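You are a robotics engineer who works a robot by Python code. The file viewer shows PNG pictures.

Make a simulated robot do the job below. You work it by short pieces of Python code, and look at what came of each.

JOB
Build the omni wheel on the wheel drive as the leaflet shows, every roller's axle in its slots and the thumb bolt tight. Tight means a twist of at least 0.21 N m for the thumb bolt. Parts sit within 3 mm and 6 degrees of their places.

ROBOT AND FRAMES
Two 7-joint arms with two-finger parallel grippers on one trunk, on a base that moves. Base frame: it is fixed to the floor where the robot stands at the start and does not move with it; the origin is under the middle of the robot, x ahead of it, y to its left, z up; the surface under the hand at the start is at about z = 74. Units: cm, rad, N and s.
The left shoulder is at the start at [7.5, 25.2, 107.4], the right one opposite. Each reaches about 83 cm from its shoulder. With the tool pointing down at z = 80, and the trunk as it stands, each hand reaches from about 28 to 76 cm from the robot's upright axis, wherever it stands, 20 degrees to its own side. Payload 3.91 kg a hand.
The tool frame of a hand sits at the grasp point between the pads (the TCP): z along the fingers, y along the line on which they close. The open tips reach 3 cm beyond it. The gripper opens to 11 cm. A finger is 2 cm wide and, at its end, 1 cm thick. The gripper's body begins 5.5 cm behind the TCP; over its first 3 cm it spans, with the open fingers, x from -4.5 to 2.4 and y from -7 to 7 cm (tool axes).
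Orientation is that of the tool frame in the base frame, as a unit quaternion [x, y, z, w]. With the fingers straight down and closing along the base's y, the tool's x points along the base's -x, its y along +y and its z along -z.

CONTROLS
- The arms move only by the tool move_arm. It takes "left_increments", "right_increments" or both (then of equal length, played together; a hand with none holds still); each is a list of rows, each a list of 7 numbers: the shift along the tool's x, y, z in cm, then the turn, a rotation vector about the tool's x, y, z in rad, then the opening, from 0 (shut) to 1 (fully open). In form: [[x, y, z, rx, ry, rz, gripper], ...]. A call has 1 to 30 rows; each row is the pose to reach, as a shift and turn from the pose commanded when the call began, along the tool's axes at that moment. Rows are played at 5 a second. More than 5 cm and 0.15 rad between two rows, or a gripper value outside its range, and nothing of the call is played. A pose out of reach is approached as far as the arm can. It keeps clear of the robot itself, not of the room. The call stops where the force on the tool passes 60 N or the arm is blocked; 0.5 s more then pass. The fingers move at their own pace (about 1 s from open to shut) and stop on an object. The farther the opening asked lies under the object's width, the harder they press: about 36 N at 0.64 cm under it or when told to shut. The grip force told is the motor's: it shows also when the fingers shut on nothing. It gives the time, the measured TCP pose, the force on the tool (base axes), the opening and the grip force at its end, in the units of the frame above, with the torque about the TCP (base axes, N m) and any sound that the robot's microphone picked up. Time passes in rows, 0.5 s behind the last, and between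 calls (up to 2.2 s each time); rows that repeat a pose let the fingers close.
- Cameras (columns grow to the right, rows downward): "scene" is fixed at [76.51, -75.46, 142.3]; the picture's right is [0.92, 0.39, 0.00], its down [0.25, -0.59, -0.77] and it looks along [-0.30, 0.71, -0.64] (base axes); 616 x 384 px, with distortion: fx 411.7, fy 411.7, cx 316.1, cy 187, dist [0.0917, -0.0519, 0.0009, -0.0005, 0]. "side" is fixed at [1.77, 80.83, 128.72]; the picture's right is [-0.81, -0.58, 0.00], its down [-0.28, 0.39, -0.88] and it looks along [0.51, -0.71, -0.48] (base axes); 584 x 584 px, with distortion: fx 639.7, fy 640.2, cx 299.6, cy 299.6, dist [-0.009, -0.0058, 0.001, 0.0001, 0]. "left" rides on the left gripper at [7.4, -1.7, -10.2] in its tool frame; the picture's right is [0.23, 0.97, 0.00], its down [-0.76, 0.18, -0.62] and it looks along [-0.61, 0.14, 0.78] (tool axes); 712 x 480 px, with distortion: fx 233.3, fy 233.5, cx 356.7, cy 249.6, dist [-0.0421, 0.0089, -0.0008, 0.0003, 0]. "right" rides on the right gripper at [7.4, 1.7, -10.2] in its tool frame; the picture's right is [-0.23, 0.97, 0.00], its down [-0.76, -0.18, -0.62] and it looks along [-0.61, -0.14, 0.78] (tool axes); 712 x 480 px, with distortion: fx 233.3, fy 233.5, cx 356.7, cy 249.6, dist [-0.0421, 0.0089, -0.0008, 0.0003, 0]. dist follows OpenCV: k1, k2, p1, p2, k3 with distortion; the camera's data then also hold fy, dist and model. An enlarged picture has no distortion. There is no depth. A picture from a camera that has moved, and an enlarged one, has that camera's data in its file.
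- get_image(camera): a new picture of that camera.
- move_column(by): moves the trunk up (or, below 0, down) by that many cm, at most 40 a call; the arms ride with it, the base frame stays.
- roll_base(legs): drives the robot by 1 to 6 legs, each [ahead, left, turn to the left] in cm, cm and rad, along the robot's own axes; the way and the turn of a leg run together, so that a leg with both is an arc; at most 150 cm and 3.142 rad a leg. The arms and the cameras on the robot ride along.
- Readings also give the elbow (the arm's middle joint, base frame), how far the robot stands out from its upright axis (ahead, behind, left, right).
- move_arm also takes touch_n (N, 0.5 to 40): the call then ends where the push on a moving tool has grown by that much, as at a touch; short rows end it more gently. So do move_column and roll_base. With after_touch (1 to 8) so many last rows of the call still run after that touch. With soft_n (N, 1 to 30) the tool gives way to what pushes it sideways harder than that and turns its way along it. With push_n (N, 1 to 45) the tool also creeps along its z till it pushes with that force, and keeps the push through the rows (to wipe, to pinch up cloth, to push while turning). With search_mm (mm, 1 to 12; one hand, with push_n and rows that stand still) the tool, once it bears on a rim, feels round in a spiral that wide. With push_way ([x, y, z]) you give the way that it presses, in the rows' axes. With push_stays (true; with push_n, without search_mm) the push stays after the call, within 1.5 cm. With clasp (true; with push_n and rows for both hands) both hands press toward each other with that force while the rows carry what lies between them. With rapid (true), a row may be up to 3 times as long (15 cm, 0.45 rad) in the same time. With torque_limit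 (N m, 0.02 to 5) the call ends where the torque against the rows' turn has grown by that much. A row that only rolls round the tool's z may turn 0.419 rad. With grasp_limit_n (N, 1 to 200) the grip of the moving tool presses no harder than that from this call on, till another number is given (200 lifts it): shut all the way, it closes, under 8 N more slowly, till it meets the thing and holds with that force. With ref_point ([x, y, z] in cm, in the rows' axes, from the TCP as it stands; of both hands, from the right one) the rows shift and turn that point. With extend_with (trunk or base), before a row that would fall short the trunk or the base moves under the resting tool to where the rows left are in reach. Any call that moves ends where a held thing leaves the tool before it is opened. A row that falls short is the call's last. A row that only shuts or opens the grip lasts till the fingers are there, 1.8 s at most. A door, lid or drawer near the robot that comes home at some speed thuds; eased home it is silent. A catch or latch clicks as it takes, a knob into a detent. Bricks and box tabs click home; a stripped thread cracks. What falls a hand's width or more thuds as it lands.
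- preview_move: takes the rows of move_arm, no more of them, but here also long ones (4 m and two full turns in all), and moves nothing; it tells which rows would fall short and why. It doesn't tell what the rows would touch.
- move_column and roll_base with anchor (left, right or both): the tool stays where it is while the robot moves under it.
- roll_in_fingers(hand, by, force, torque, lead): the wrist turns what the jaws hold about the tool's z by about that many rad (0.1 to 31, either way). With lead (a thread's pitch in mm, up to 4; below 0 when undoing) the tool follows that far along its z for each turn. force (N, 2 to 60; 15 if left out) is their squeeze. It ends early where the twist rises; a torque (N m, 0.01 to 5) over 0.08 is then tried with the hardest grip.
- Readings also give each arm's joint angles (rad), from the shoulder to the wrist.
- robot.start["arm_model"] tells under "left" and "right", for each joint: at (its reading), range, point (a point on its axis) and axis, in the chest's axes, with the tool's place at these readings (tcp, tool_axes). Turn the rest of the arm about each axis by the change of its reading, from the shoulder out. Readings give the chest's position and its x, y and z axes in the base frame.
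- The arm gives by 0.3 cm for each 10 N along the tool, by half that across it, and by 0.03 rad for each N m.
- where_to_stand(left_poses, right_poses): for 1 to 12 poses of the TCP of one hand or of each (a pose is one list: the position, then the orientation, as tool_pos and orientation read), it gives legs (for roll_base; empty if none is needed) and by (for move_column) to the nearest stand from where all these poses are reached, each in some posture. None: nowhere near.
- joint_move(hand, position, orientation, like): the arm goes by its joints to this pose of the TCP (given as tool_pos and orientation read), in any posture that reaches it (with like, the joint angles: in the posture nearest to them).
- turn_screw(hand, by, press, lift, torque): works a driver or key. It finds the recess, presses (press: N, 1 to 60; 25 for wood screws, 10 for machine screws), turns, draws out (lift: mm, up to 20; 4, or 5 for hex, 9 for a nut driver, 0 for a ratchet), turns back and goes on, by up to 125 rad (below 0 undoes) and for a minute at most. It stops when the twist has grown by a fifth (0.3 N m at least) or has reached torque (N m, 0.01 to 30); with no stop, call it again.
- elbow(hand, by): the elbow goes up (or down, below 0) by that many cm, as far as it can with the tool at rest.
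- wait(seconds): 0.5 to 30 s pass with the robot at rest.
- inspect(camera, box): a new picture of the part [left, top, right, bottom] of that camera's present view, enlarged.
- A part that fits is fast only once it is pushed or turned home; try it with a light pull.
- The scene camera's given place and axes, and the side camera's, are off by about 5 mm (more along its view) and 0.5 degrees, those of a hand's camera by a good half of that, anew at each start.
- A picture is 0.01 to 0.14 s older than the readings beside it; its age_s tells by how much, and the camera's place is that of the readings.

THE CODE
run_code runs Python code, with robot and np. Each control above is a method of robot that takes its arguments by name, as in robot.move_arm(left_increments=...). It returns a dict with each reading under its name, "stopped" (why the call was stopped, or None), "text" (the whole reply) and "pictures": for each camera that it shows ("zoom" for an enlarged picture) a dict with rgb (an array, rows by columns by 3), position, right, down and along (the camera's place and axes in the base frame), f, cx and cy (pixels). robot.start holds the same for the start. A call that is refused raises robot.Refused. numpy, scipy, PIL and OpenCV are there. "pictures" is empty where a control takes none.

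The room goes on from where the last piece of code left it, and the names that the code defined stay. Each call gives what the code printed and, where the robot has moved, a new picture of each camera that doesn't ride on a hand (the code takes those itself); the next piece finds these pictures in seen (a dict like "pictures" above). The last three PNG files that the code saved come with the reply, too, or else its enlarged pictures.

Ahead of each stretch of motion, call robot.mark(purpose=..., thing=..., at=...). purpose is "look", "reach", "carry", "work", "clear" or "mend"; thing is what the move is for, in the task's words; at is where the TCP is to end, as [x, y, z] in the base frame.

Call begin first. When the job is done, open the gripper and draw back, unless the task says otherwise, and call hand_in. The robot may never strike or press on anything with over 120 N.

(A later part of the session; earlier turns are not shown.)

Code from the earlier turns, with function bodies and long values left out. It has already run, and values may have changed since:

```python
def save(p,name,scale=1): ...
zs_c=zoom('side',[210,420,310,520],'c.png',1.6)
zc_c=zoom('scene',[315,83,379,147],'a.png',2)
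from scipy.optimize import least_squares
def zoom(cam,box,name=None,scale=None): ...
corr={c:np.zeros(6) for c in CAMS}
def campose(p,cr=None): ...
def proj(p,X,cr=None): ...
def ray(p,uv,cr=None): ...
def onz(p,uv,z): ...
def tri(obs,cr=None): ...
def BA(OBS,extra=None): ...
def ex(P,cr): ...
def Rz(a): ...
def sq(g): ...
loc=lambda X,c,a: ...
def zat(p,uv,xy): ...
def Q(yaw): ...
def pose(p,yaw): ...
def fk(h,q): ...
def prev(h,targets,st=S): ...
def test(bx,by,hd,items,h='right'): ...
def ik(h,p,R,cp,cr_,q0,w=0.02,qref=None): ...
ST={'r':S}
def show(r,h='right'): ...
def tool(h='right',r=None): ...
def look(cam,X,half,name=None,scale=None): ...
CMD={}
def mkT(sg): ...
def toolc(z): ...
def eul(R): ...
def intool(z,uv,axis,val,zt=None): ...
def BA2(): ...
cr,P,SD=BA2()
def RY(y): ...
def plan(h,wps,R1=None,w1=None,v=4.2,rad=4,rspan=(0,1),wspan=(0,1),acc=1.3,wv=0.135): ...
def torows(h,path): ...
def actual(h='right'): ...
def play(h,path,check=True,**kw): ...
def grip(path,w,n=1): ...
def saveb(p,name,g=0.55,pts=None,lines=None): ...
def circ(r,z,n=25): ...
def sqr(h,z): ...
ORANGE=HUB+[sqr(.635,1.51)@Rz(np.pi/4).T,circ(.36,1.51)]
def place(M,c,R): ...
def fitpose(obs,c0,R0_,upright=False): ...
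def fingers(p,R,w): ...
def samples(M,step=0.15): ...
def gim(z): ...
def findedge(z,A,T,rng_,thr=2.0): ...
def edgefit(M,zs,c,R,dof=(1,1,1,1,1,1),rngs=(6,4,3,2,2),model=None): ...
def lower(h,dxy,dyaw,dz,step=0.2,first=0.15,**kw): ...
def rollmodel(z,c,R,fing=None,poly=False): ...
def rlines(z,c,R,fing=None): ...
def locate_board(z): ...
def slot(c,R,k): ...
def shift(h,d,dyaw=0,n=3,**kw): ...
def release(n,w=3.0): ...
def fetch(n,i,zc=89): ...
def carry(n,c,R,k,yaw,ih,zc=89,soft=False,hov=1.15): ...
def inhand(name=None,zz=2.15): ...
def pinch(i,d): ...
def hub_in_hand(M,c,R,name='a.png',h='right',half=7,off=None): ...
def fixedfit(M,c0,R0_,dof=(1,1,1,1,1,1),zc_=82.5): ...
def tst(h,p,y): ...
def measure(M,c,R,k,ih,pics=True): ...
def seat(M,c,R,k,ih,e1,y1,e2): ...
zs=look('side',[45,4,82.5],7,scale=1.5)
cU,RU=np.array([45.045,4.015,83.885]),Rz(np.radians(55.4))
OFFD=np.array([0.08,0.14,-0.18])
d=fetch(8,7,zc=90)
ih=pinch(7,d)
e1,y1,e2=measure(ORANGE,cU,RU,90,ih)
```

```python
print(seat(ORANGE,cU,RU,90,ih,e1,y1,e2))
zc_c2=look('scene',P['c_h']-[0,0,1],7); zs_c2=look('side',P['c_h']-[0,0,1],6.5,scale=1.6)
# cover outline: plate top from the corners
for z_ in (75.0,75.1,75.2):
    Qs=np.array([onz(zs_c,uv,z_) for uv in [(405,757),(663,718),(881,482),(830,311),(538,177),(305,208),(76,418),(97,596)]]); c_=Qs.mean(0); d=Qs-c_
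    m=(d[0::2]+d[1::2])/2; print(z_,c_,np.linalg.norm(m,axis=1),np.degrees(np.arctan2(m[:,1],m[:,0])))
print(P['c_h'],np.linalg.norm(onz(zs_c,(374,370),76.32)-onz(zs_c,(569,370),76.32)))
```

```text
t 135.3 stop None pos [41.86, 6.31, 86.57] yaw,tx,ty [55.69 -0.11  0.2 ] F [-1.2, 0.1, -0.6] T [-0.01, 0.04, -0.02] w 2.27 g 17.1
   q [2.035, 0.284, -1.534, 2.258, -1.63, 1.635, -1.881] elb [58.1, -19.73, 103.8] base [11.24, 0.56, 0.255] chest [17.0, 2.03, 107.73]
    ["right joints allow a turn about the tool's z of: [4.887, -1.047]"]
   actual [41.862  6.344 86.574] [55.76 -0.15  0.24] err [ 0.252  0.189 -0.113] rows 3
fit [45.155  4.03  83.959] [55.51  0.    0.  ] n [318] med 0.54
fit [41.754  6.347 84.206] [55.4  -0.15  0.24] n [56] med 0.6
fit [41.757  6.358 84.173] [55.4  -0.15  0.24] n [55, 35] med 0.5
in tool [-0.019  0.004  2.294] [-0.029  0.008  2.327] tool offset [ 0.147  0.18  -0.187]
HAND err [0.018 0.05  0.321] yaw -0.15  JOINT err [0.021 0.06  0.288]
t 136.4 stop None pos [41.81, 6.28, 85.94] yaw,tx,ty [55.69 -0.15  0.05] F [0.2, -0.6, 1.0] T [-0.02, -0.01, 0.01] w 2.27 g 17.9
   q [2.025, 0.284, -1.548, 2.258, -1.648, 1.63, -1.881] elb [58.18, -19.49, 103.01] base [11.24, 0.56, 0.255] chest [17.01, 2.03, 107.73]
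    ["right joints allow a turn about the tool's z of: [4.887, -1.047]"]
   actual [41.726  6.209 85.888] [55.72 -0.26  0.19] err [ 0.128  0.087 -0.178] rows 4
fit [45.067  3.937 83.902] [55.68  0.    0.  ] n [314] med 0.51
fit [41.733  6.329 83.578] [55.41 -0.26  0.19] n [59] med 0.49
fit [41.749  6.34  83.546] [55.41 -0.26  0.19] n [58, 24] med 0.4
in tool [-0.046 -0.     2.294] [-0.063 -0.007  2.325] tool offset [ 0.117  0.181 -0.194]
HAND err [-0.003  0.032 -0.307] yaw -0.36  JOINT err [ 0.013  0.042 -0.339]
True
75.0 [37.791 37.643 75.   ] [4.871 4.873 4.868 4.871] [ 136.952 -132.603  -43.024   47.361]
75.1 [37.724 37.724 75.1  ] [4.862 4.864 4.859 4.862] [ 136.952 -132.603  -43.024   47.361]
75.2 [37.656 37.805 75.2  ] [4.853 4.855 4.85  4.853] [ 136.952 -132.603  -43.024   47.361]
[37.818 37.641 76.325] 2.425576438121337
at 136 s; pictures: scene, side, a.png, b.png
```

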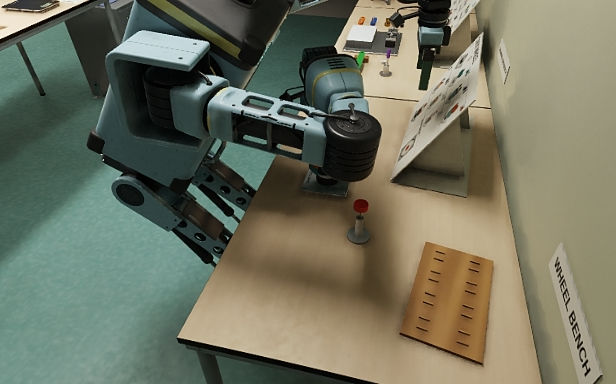

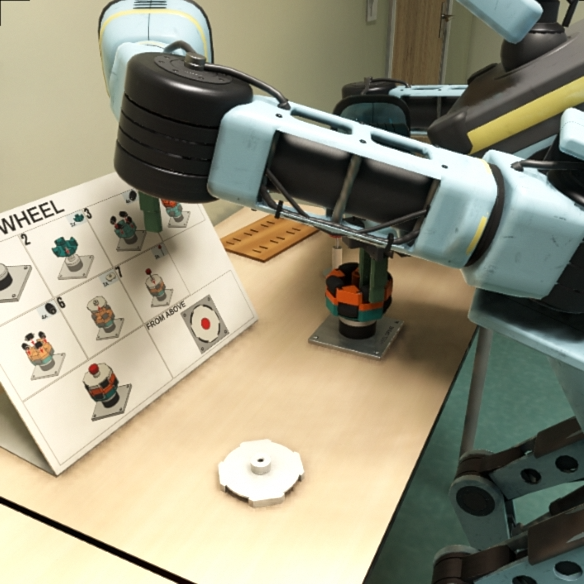

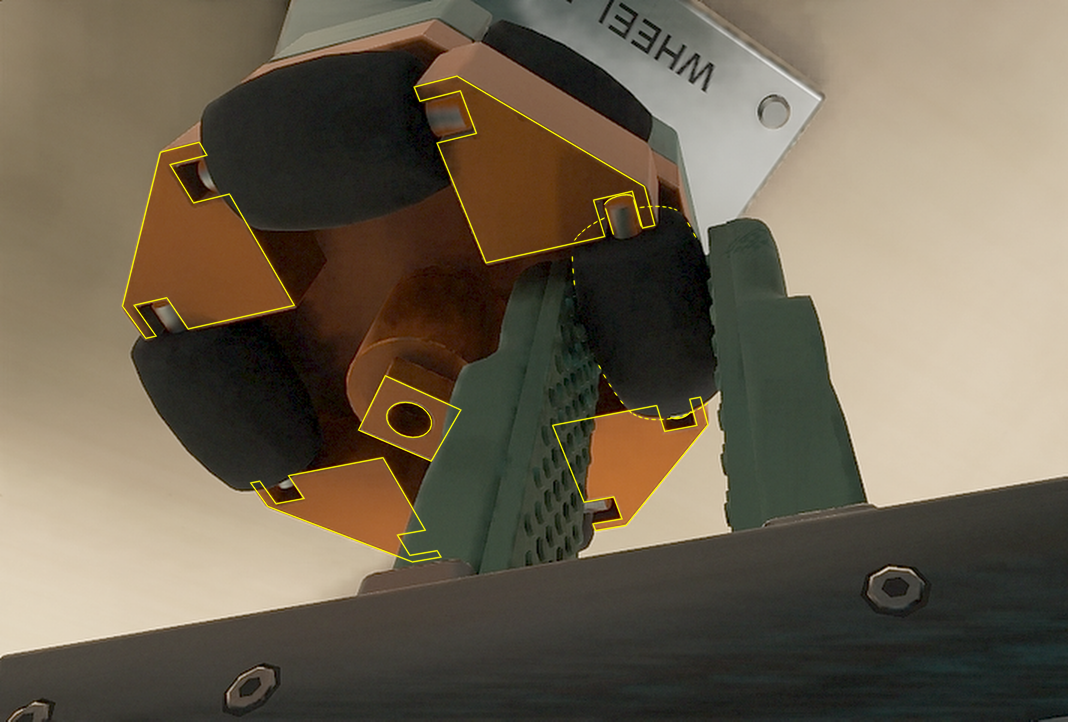

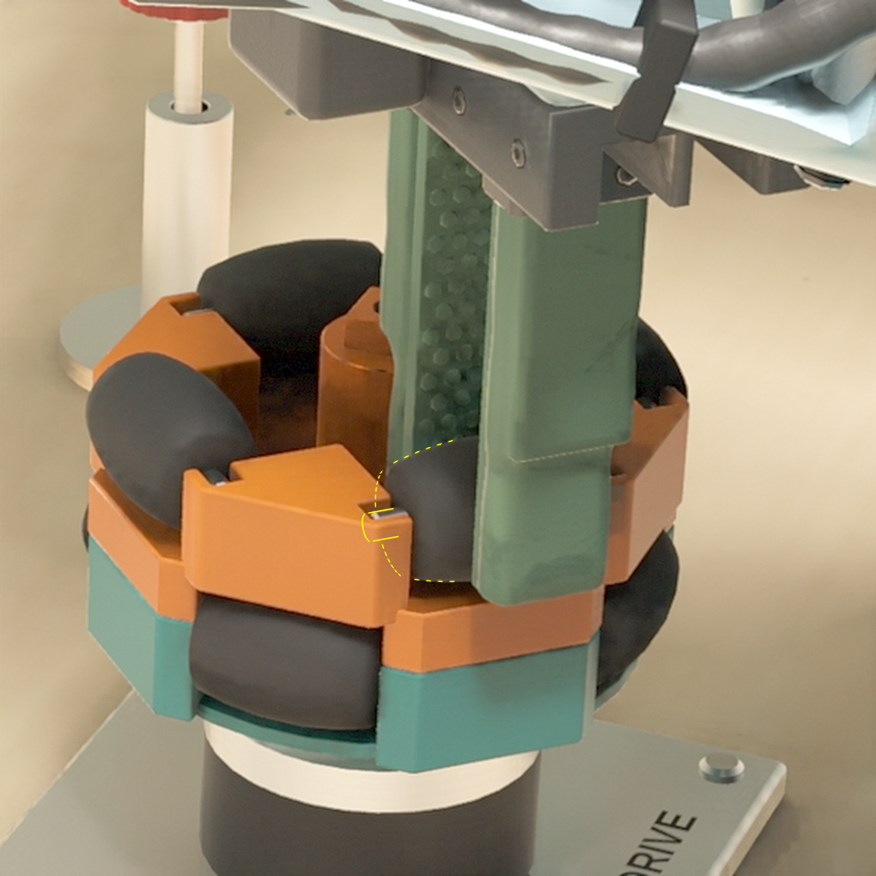

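```python
release(8)
r=ST['r']; pl,Rl=actual('left'); print(pl,eul(Rl),r['left_tool_pos'])
CMD['left']=[(pl+r['left_tool_pos'])/2,RY(eul(Rl)[0]),11.]
cC=np.array([37.80,37.64,75.0]); yC=47.17
B_=P['b_t']; p0=CMD['right'][0]; tb=B_+[0,0,4.2]-OFFD
par=plan('right',[[p0[0],p0[1],93],[tb[0],tb[1],92],tb],RY(10),5.2,rad=[3,2.5],rspan=(.2,.85),wspan=(.3,.8),v=3.5,acc=.9)
pal=plan('left',[[cC[0],cC[1],86],cC+[0,0,5.0]],RY(yC),11,rad=4,rspan=(0,.8),v=3.5,acc=.9)
n_=max(len(par),len(pal)); par+=[par[-1]]*(n_-len(par)); pal+=[pal[-1]]*(n_-len(pal))
kw=dict(left_increments=torows('left',pal),right_increments=torows('right',par))
t_=robot.preview_move(**kw)['text']; print(t_,n_)
assert 'every row is in reach' in t_
robot.mark(purpose='reach',thing='cover',at=[37.8,37.64,77.2])
r=robot.move_arm(**kw); show(r,'right'); show(r,'left'); CMD['left']=list(pal[-1]); CMD['right']=list(par[-1])
ft=np.array([(4.2,1.71,0),(4.53,1.71,0),(4.53,2.36,0),(2.36,4.53,0),(1.71,4.53,0),(1.71,4.2,0)])
arc=np.array([(4.53*np.cos(a),4.53*np.sin(a),0) for a in np.radians(np.linspace(-20,20,9))])
COVER=[L@Rz(k*np.pi/2).T for k in range(4) for L in (ft,arc)]+[circ(1.2,1.32),circ(.5,1.32)]
zc_c2=look('scene',cC,7); zs_c3=look('side',cC,6.5,scale=1.6)
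cC,RC=edgefit(COVER,[zc_c,zs_c,zc_c2,zs_c2],cC,Rz(np.radians(yC-45)),dof=(1,1,1,0,0,1))
saveb(zs_c2,'b.png',g=1,lines=place(COVER,cC,RC))
p,Rt=hub_in_hand(COVER,cC,RC,h='left',off=np.zeros(3))
saveb(zc_c2,'c.png',g=1,lines=place(COVER,cC,RC)+fingers(p,Rt,11))
```

```text
t 137.0 stop None pos [41.8, 6.28, 85.93] yaw,tx,ty [55.54  0.01 -0.26] F [-0.8, 0.0, -0.3] T [0.02, 0.0, 0.0] w 2.98 g 0.1
   q [2.026, 0.284, -1.55, 2.262, -1.653, 1.63, -1.876] elb [58.18, -19.49, 103.01] base [11.24, 0.56, 0.255] chest [17.0, 2.04, 107.73]
    ["right joints allow a turn about the tool's z of: [4.887, -1.047]"]
   actual [41.719  6.291 85.963] [55.69 -0.07 -0.1 ] err [ 0.121  0.17  -0.103] rows 1
[ 61.743  24.54  100.071] [15.014  0.008 -0.005] [61.74, 24.52, 100.05]
every row is in reach 14
t 140.1 stop None pos [59.18, -11.66, 87.77] yaw,tx,ty [10.21 -0.02  0.23] F [-0.1, 0.2, -0.3] T [-0.02, -0.03, 0.0] w 5.14 g 0.0
   q [1.998, 0.983, -1.421, 2.159, -1.602, 1.648, -1.887] elb [51.85, -41.63, 104.56] base [11.24, 0.56, 0.255] chest [16.92, 2.05, 107.89]
    ["left joints allow a turn about the tool's z of: [4.712, -1.222]", "right joints allow a turn about the tool's z of: [4.887, -1.047]"]
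t 140.1 stop None pos [37.7, 37.69, 80.02] yaw,tx,ty [47.03 -0.11 -0.05] F [0.1, 0.0, -0.4] T [0.01, 0.01, 0.0] w 10.99 g 0.0
   q [2.192, 1.23, -1.95, 2.4, 1.346, -1.34, 1.751] elb [17.46, 59.78, 106.55] base [11.24, 0.56, 0.255] chest [16.92, 2.05, 107.89]
    ["left joints allow a turn about the tool's z of: [4.712, -1.222]", "right joints allow a turn about the tool's z of: [4.887, -1.047]"]
fit [37.808 37.64  74.979] [1.63 0.   0.  ] n [241, 176, 84, 186] med 0.43
fit [37.816 37.431 75.146] [2.08 0.   0.  ] n [224] med 0.34
tool [37.528 37.826 79.796] [46.606 -0.076 -0.009] offset [-0.272  0.186 -0.204]
at 140 s; pictures: scene, side, b.png, a.png, c.png
```

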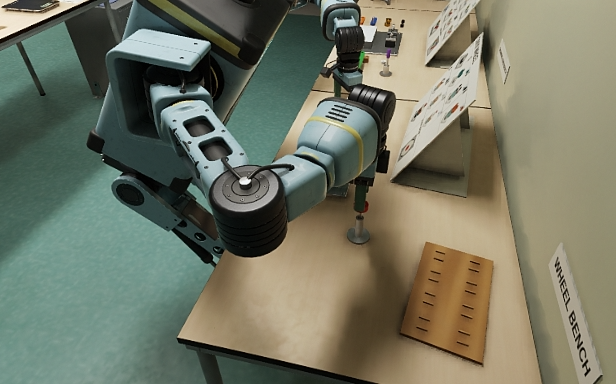

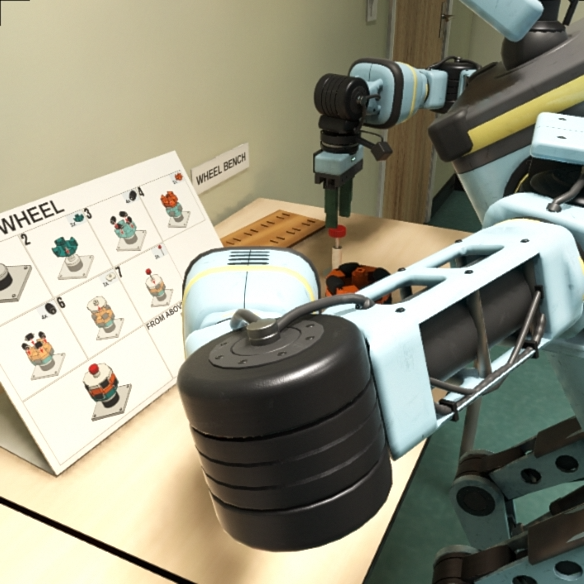

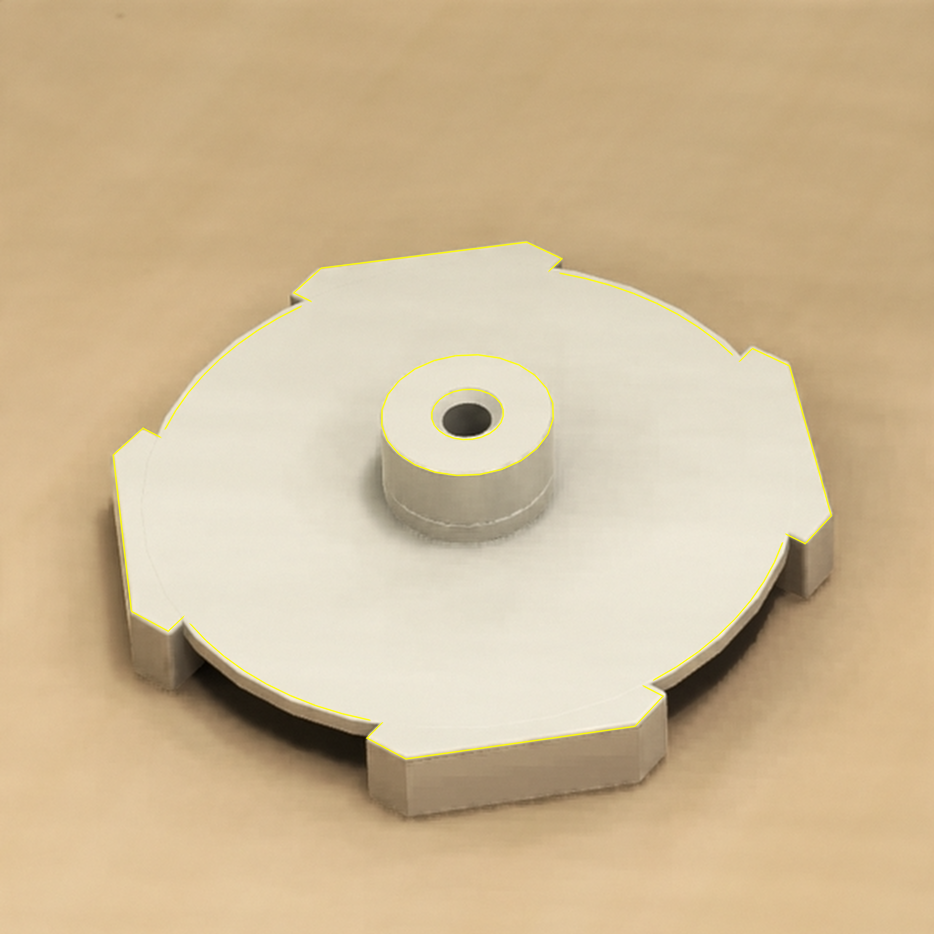

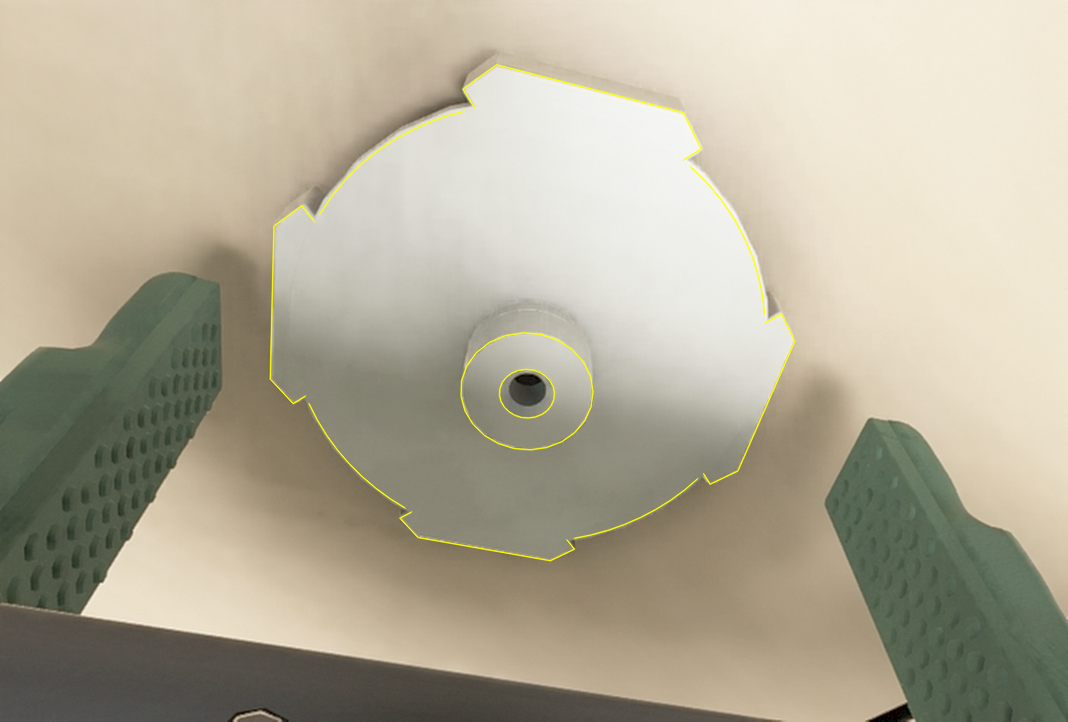

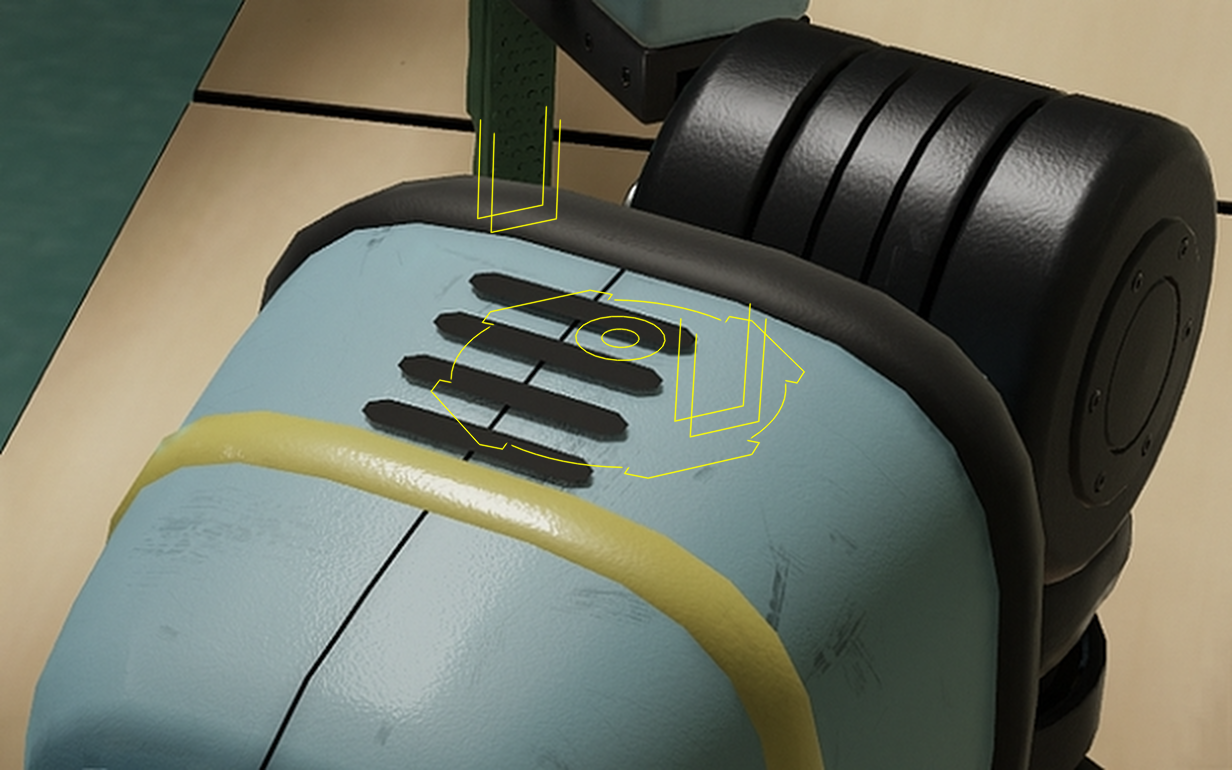

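```python
zl=look('left',cC,7,scale=1.5); p,Rt=toolc(zl)
FT=[((219,283),[1,-5.62,3]),((221,386),[-1,-5.62,3]),((870,418),[1,5.62,3]),((825,502),[-1,5.62,3])]
print([(proj(zl,p+Rt@X)-uv).round(1) for uv,X in FT])
c0_=corr['left'].copy()
def f(x): return np.r_[np.concatenate([(proj(zl,p+Rt@X,{'left':x})-uv)/1.2 for uv,X in FT]),(x-c0_)/[.2,.2,.3,.002,.002,.002]]
s=least_squares(f,c0_,x_scale='jac'); print(c0_,s.x,s.fun[:8]); corr['left']=s.x
p,Rt=hub_in_hand(COVER,cC,RC,h='left',off=np.array([-.27,.19,-.2]))
# wheel pose and rollers from the right hand's camera and the side camera
zw=look('right',cU,7); saveb(zw,'b.png',lines=place(ORANGE,cU,RU))
zb_r=look('right',B_,5); saveb(zb_r,'c.png',pts=[B_])
```

```text
[array([-1.7,  4.5]), array([-1.7,  8.7]), array([-7.1,  4.6]), array([-8. ,  7.4])]
[ 0.171 -0.118  0.062  0.001 -0.     0.004] [ 0.093 -0.043  0.184 -0.    -0.001  0.005] [ 0.392 -2.417  0.348  2.28   0.257 -1.359 -1.181  1.905]
fit [37.965 37.513 75.104] [2.03 0.   0.  ] n [220] med 0.33
tool [37.379 37.746 79.838] [46.655 -0.076 -0.009] offset [-0.421  0.106 -0.162]
Traceback (most recent call last):
  File "code58", line 10, in <module>
    zw=look('right',cU,7); saveb(zw,'b.png',lines=place(ORANGE,cU,RU))
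  File "code16", line 13, in look
    z=zoom(cam,[u-hp,v-hp,u+hp,v+hp],name,scale); z['st']=ST['r']; return z
  File "code9", line 8, in zoom
    r=robot.inspect(camera=cam,box=[int(round(b)) for b in box]); p=r['pictures']['zoom']
Refused: -3 is not a number from 0 to 480
at 140 s; pictures: a.png
```

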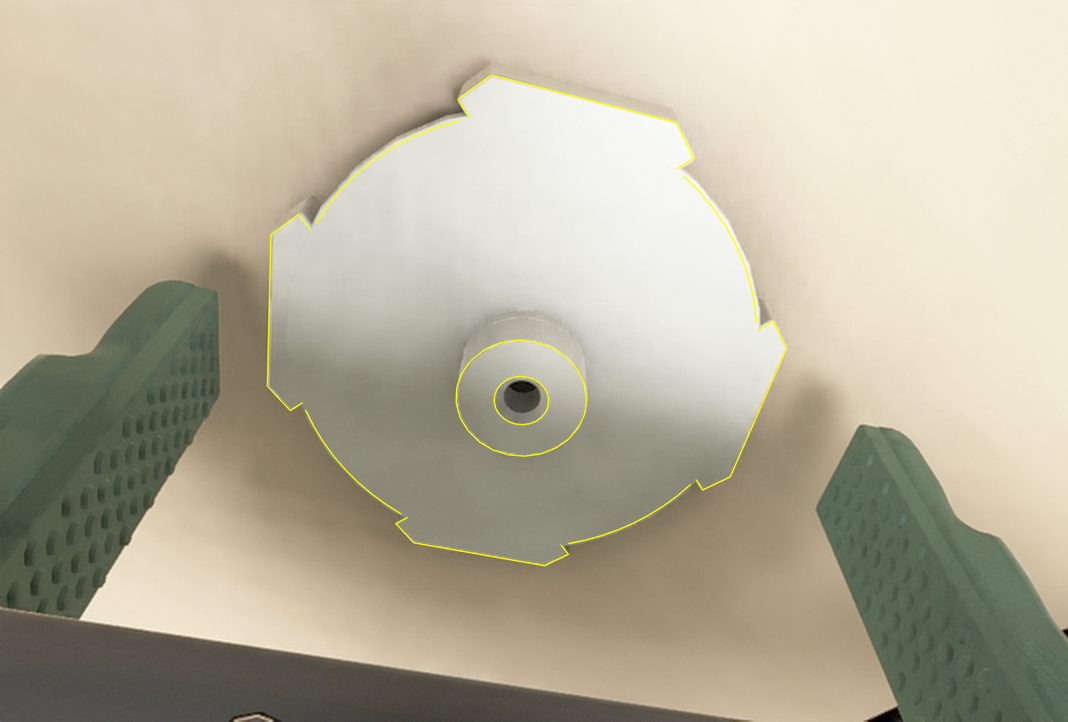

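```python
corr['left']=c0_
zl['s']=2; p,Rt=toolc(zl); saveb(zl,'b.png',lines=fingers(p,Rt,11))
p,Rt=hub_in_hand(COVER,cC,RC,h='left',off=np.array([-.27,.19,-.2]))
zs=look('side',cU,7,scale=1.5); saveb(zs,'a.png',lines=place(ORANGE,cU,RU))
zb_r=look('right',B_,5); saveb(zb_r,'c.png',pts=[B_])
```

```text
fit [37.816 37.431 75.147] [2.04 0.   0.  ] n [223] med 0.33
tool [37.528 37.826 79.794] [46.641 -0.076 -0.009] offset [-0.272  0.186 -0.206]
at 140 s; pictures: b.png, a.png, c.png
```

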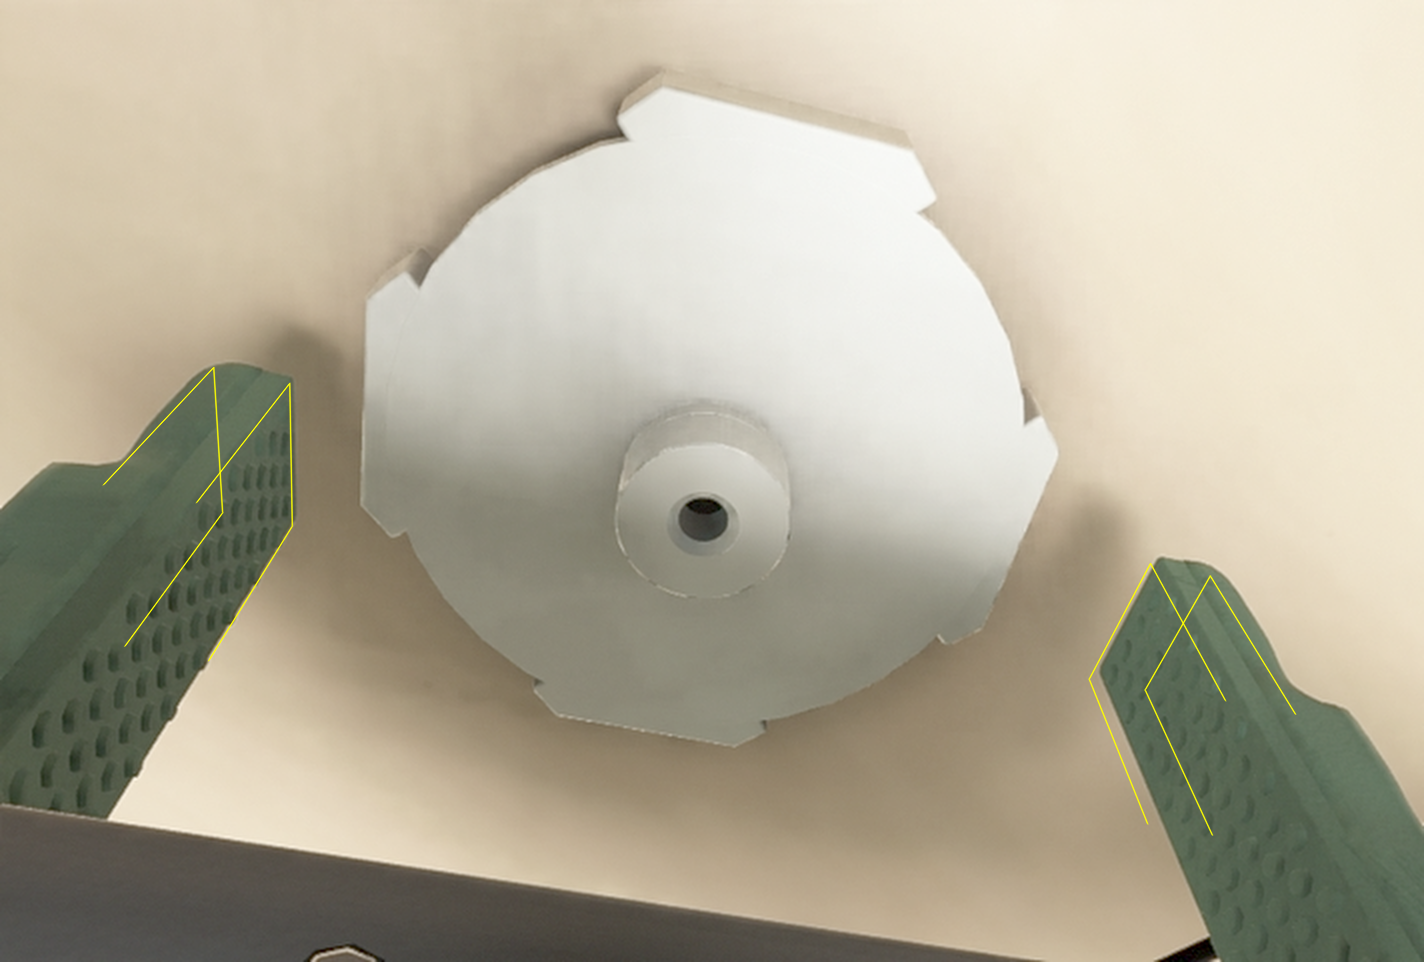

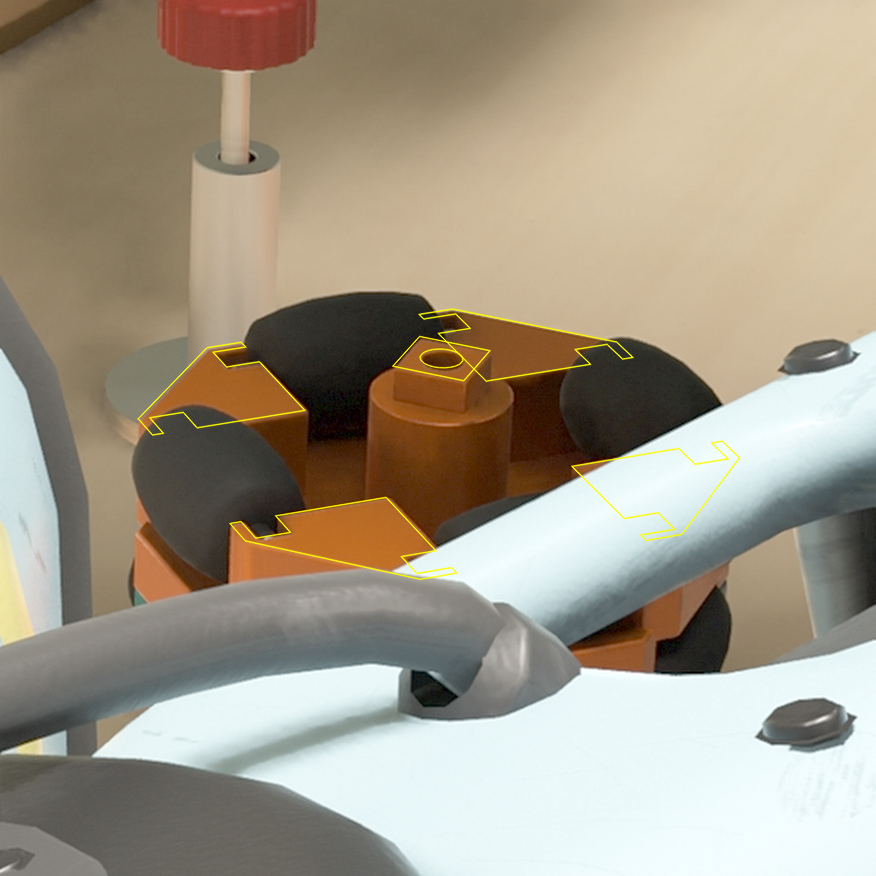

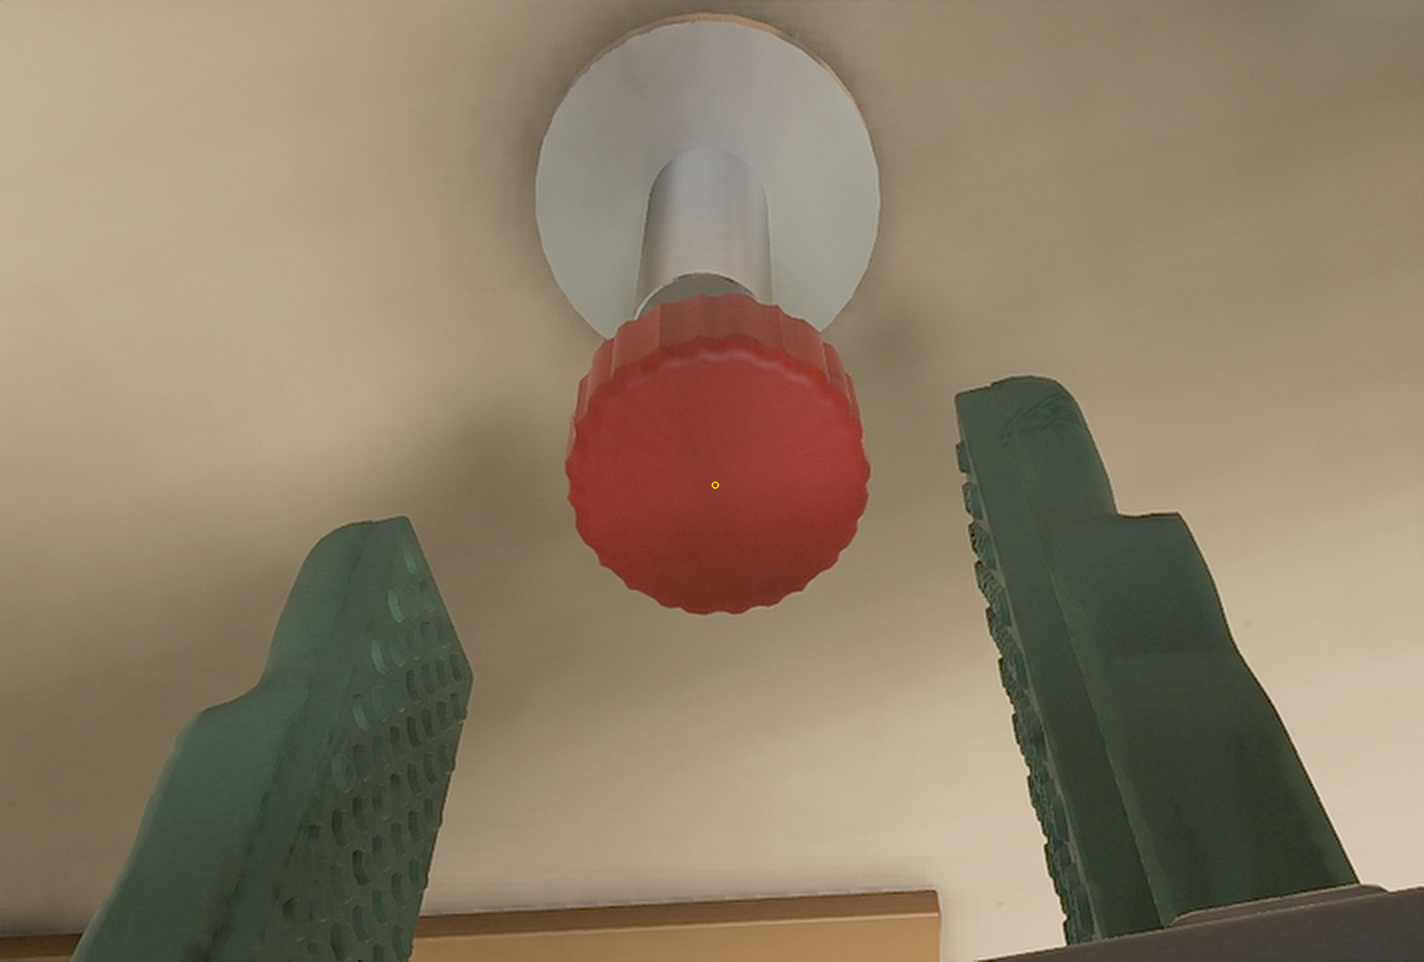

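```python
p,Rt=toolc(zl)
FT=[((292,377),[1,-5.62,3]),((295,521),[-1,-5.62,3]),((1159,557),[1,5.62,3]),((1100,669),[-1,5.62,3])]
s=least_squares(f,c0_,x_scale='jac'); print(s.x,s.fun[:8]); corr['left']=s.x
p,Rt=hub_in_hand(COVER,cC,RC,h='left',off=np.array([-.4,.1,-.2]))
OFFL=p-CMD['left'][0]
A=onz(zs_c2,(408,759),cC[2]); print('table at cover',zat(zs_c2,(409,816),A))
t=np.array([cC[0],cC[1],77.22])-OFFL; p0=CMD['left'][0]
r=play('left',plan('left',[[t[0],t[1],p0[2]-1.0],t],v=1.0,acc=.5,rad=.5))
p,Rt=hub_in_hand(COVER,cC,RC,h='left',off=OFFL); print(p-cC)
```

```text
[ 0.092 -0.059  0.173 -0.    -0.001  0.007] [ 0.329 -0.755  0.281 -0.253  0.825 -1.505 -1.633  2.844]
fit [37.947 37.503 75.102] [1.85 0.   0.  ] n [226] med 0.33
tool [37.395 37.754 79.839] [46.829 -0.076 -0.01 ] offset [-0.405  0.114 -0.161]
table at cover [35.312 42.097 73.933]
t 141.4 stop None pos [38.16, 37.65, 77.51] yaw,tx,ty [47.03  0.    0.  ] F [0.4, -0.5, -0.5] T [0.0, 0.05, 0.01] w 10.99 g 0.1
   q [2.128, 1.197, -1.97, 2.358, 1.279, -1.292, 1.761] elb [18.63, 59.57, 105.61] base [11.24, 0.56, 0.255] chest [16.91, 2.05, 107.9]
    ["left joints allow a turn about the tool's z of: [4.712, -1.222]"]
   actual [38.136 37.635 77.436] [46.96 -0.04 -0.01] err [-0.077  0.109  0.056] rows 5
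fit [38.059 37.581 75.14 ] [1.87 0.   0.  ] n [218] med 0.31
tool [37.885 37.693 77.275] [46.715 -0.041 -0.013] offset [-0.328  0.167 -0.105]
[0.077 0.054 2.296]
at 141 s; pictures: scene, side, a.png
```

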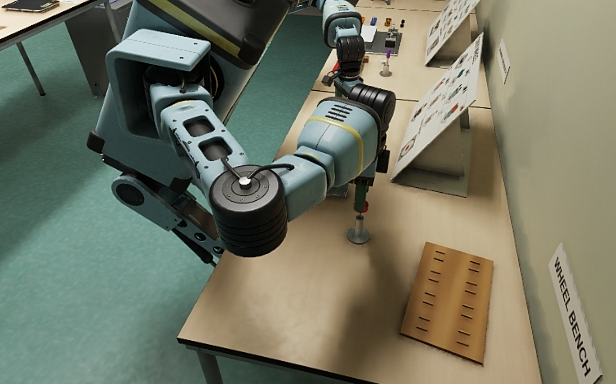

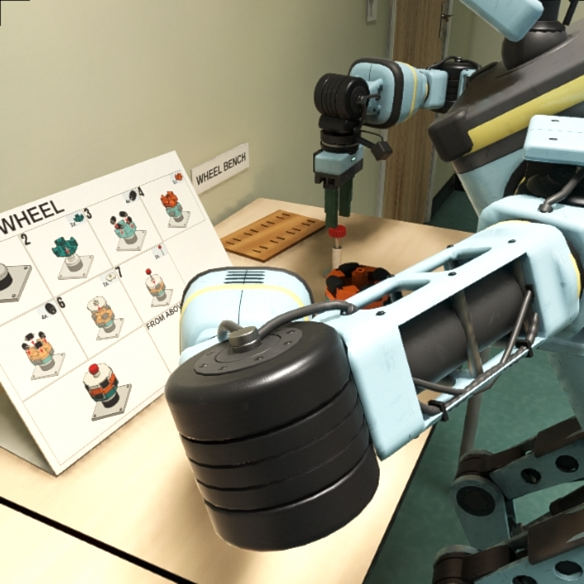

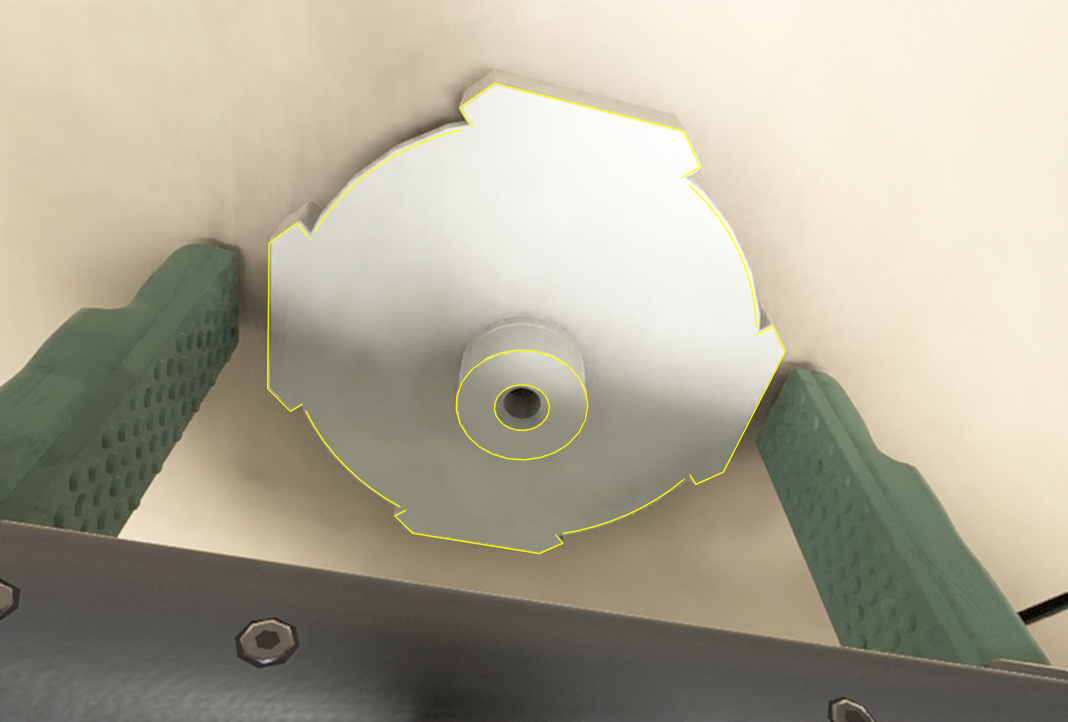

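```python
c=CMD['left']; q_=c[0]+[0,0,-.12]
r=play('left',[(q_,c[1],11.),(q_,c[1],0.)],grasp_limit_n=25); assert 9.4<r['left_gripper_width']<9.9
p,Rt=hub_in_hand(COVER,cC,RC,h='left',off=OFFL)
ihC=Rt.T@(cC-p); dyC=1.63-eul(Rt)[0]; print(ihC,dyC)
OFFL=np.array([-0.3,0.12,-0.12])
R1=RY(55.3-90-dyC+.35); tgt=np.array([45.03,4.0,86.25])-R1@ihC-OFFL; p0=CMD['left'][0]
robot.mark(purpose='carry',thing='cover',at=[45.03,4.0,87.2])
pa=plan('left',[[p0[0]+1.2,p0[1]-.3,90.6],[tgt[0],tgt[1],91],tgt],R1,rad=[8,1.6],rspan=(.15,.85),v=3.2,acc=.8)
r=play('left',pa); assert r['stopped'] is None
c0=np.array([45.03,4.0,86.25])
v_c=look('scene',[45,4,83.5],7,scale=1.5); v_s=look('side',[45,4,83.5],7,scale=1.5); v_l=look('left',[45,4,85],9.5)
for z,nm in((v_c,'a.png'),(v_s,'b.png'),(v_l,'c.png')): saveb(z,nm,g=.8,lines=place(COVER,c0,RU),pts=[P[k] for k in P if k[0]=='d'])
```

```text
t 142.3 stop None pos [38.18, 37.64, 77.37] yaw,tx,ty [47.03  0.    0.  ] F [-0.4, 0.3, 0.1] T [0.06, 0.02, 0.0] w 9.66 g 22.4
   q [2.124, 1.194, -1.969, 2.354, 1.279, -1.292, 1.763] elb [18.69, 59.52, 105.72] base [11.24, 0.56, 0.255] chest [16.91, 2.05, 107.9]
    ["left joints allow a turn about the tool's z of: [4.712, -1.222]"]
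   actual [38.335 37.616 77.215] [47.    0.    0.08] err [ 0.122  0.09  -0.045] rows 2
fit [38.23  37.481 75.013] [1.94 0.   0.  ] n [209] med 0.36
tool [37.914 37.774 77.181] [46.682  0.005  0.079] offset [-0.299  0.248 -0.079]
[ 0.168 -0.018  2.202] -45.051892953258324
t 146.5 stop None pos [45.64, 3.93, 88.71] yaw,tx,ty [10.55 -0.01  0.11] F [0.1, -0.5, -0.3] T [0.04, 0.0, 0.03] w 9.65 g 22.7
   q [2.302, 0.061, -1.688, 1.962, 1.695, -1.407, 1.805] elb [44.18, 34.44, 112.29] base [11.24, 0.56, 0.255] chest [16.92, 2.05, 107.85]
    ["left joints allow a turn about the tool's z of: [4.712, -1.222]"]
   actual [45.651  3.971 88.633] [10.61 -0.13  0.09] err [0.159 0.042 0.061] rows 19
at 147 s; pictures: scene, side, a.png, b.png, c.png
```

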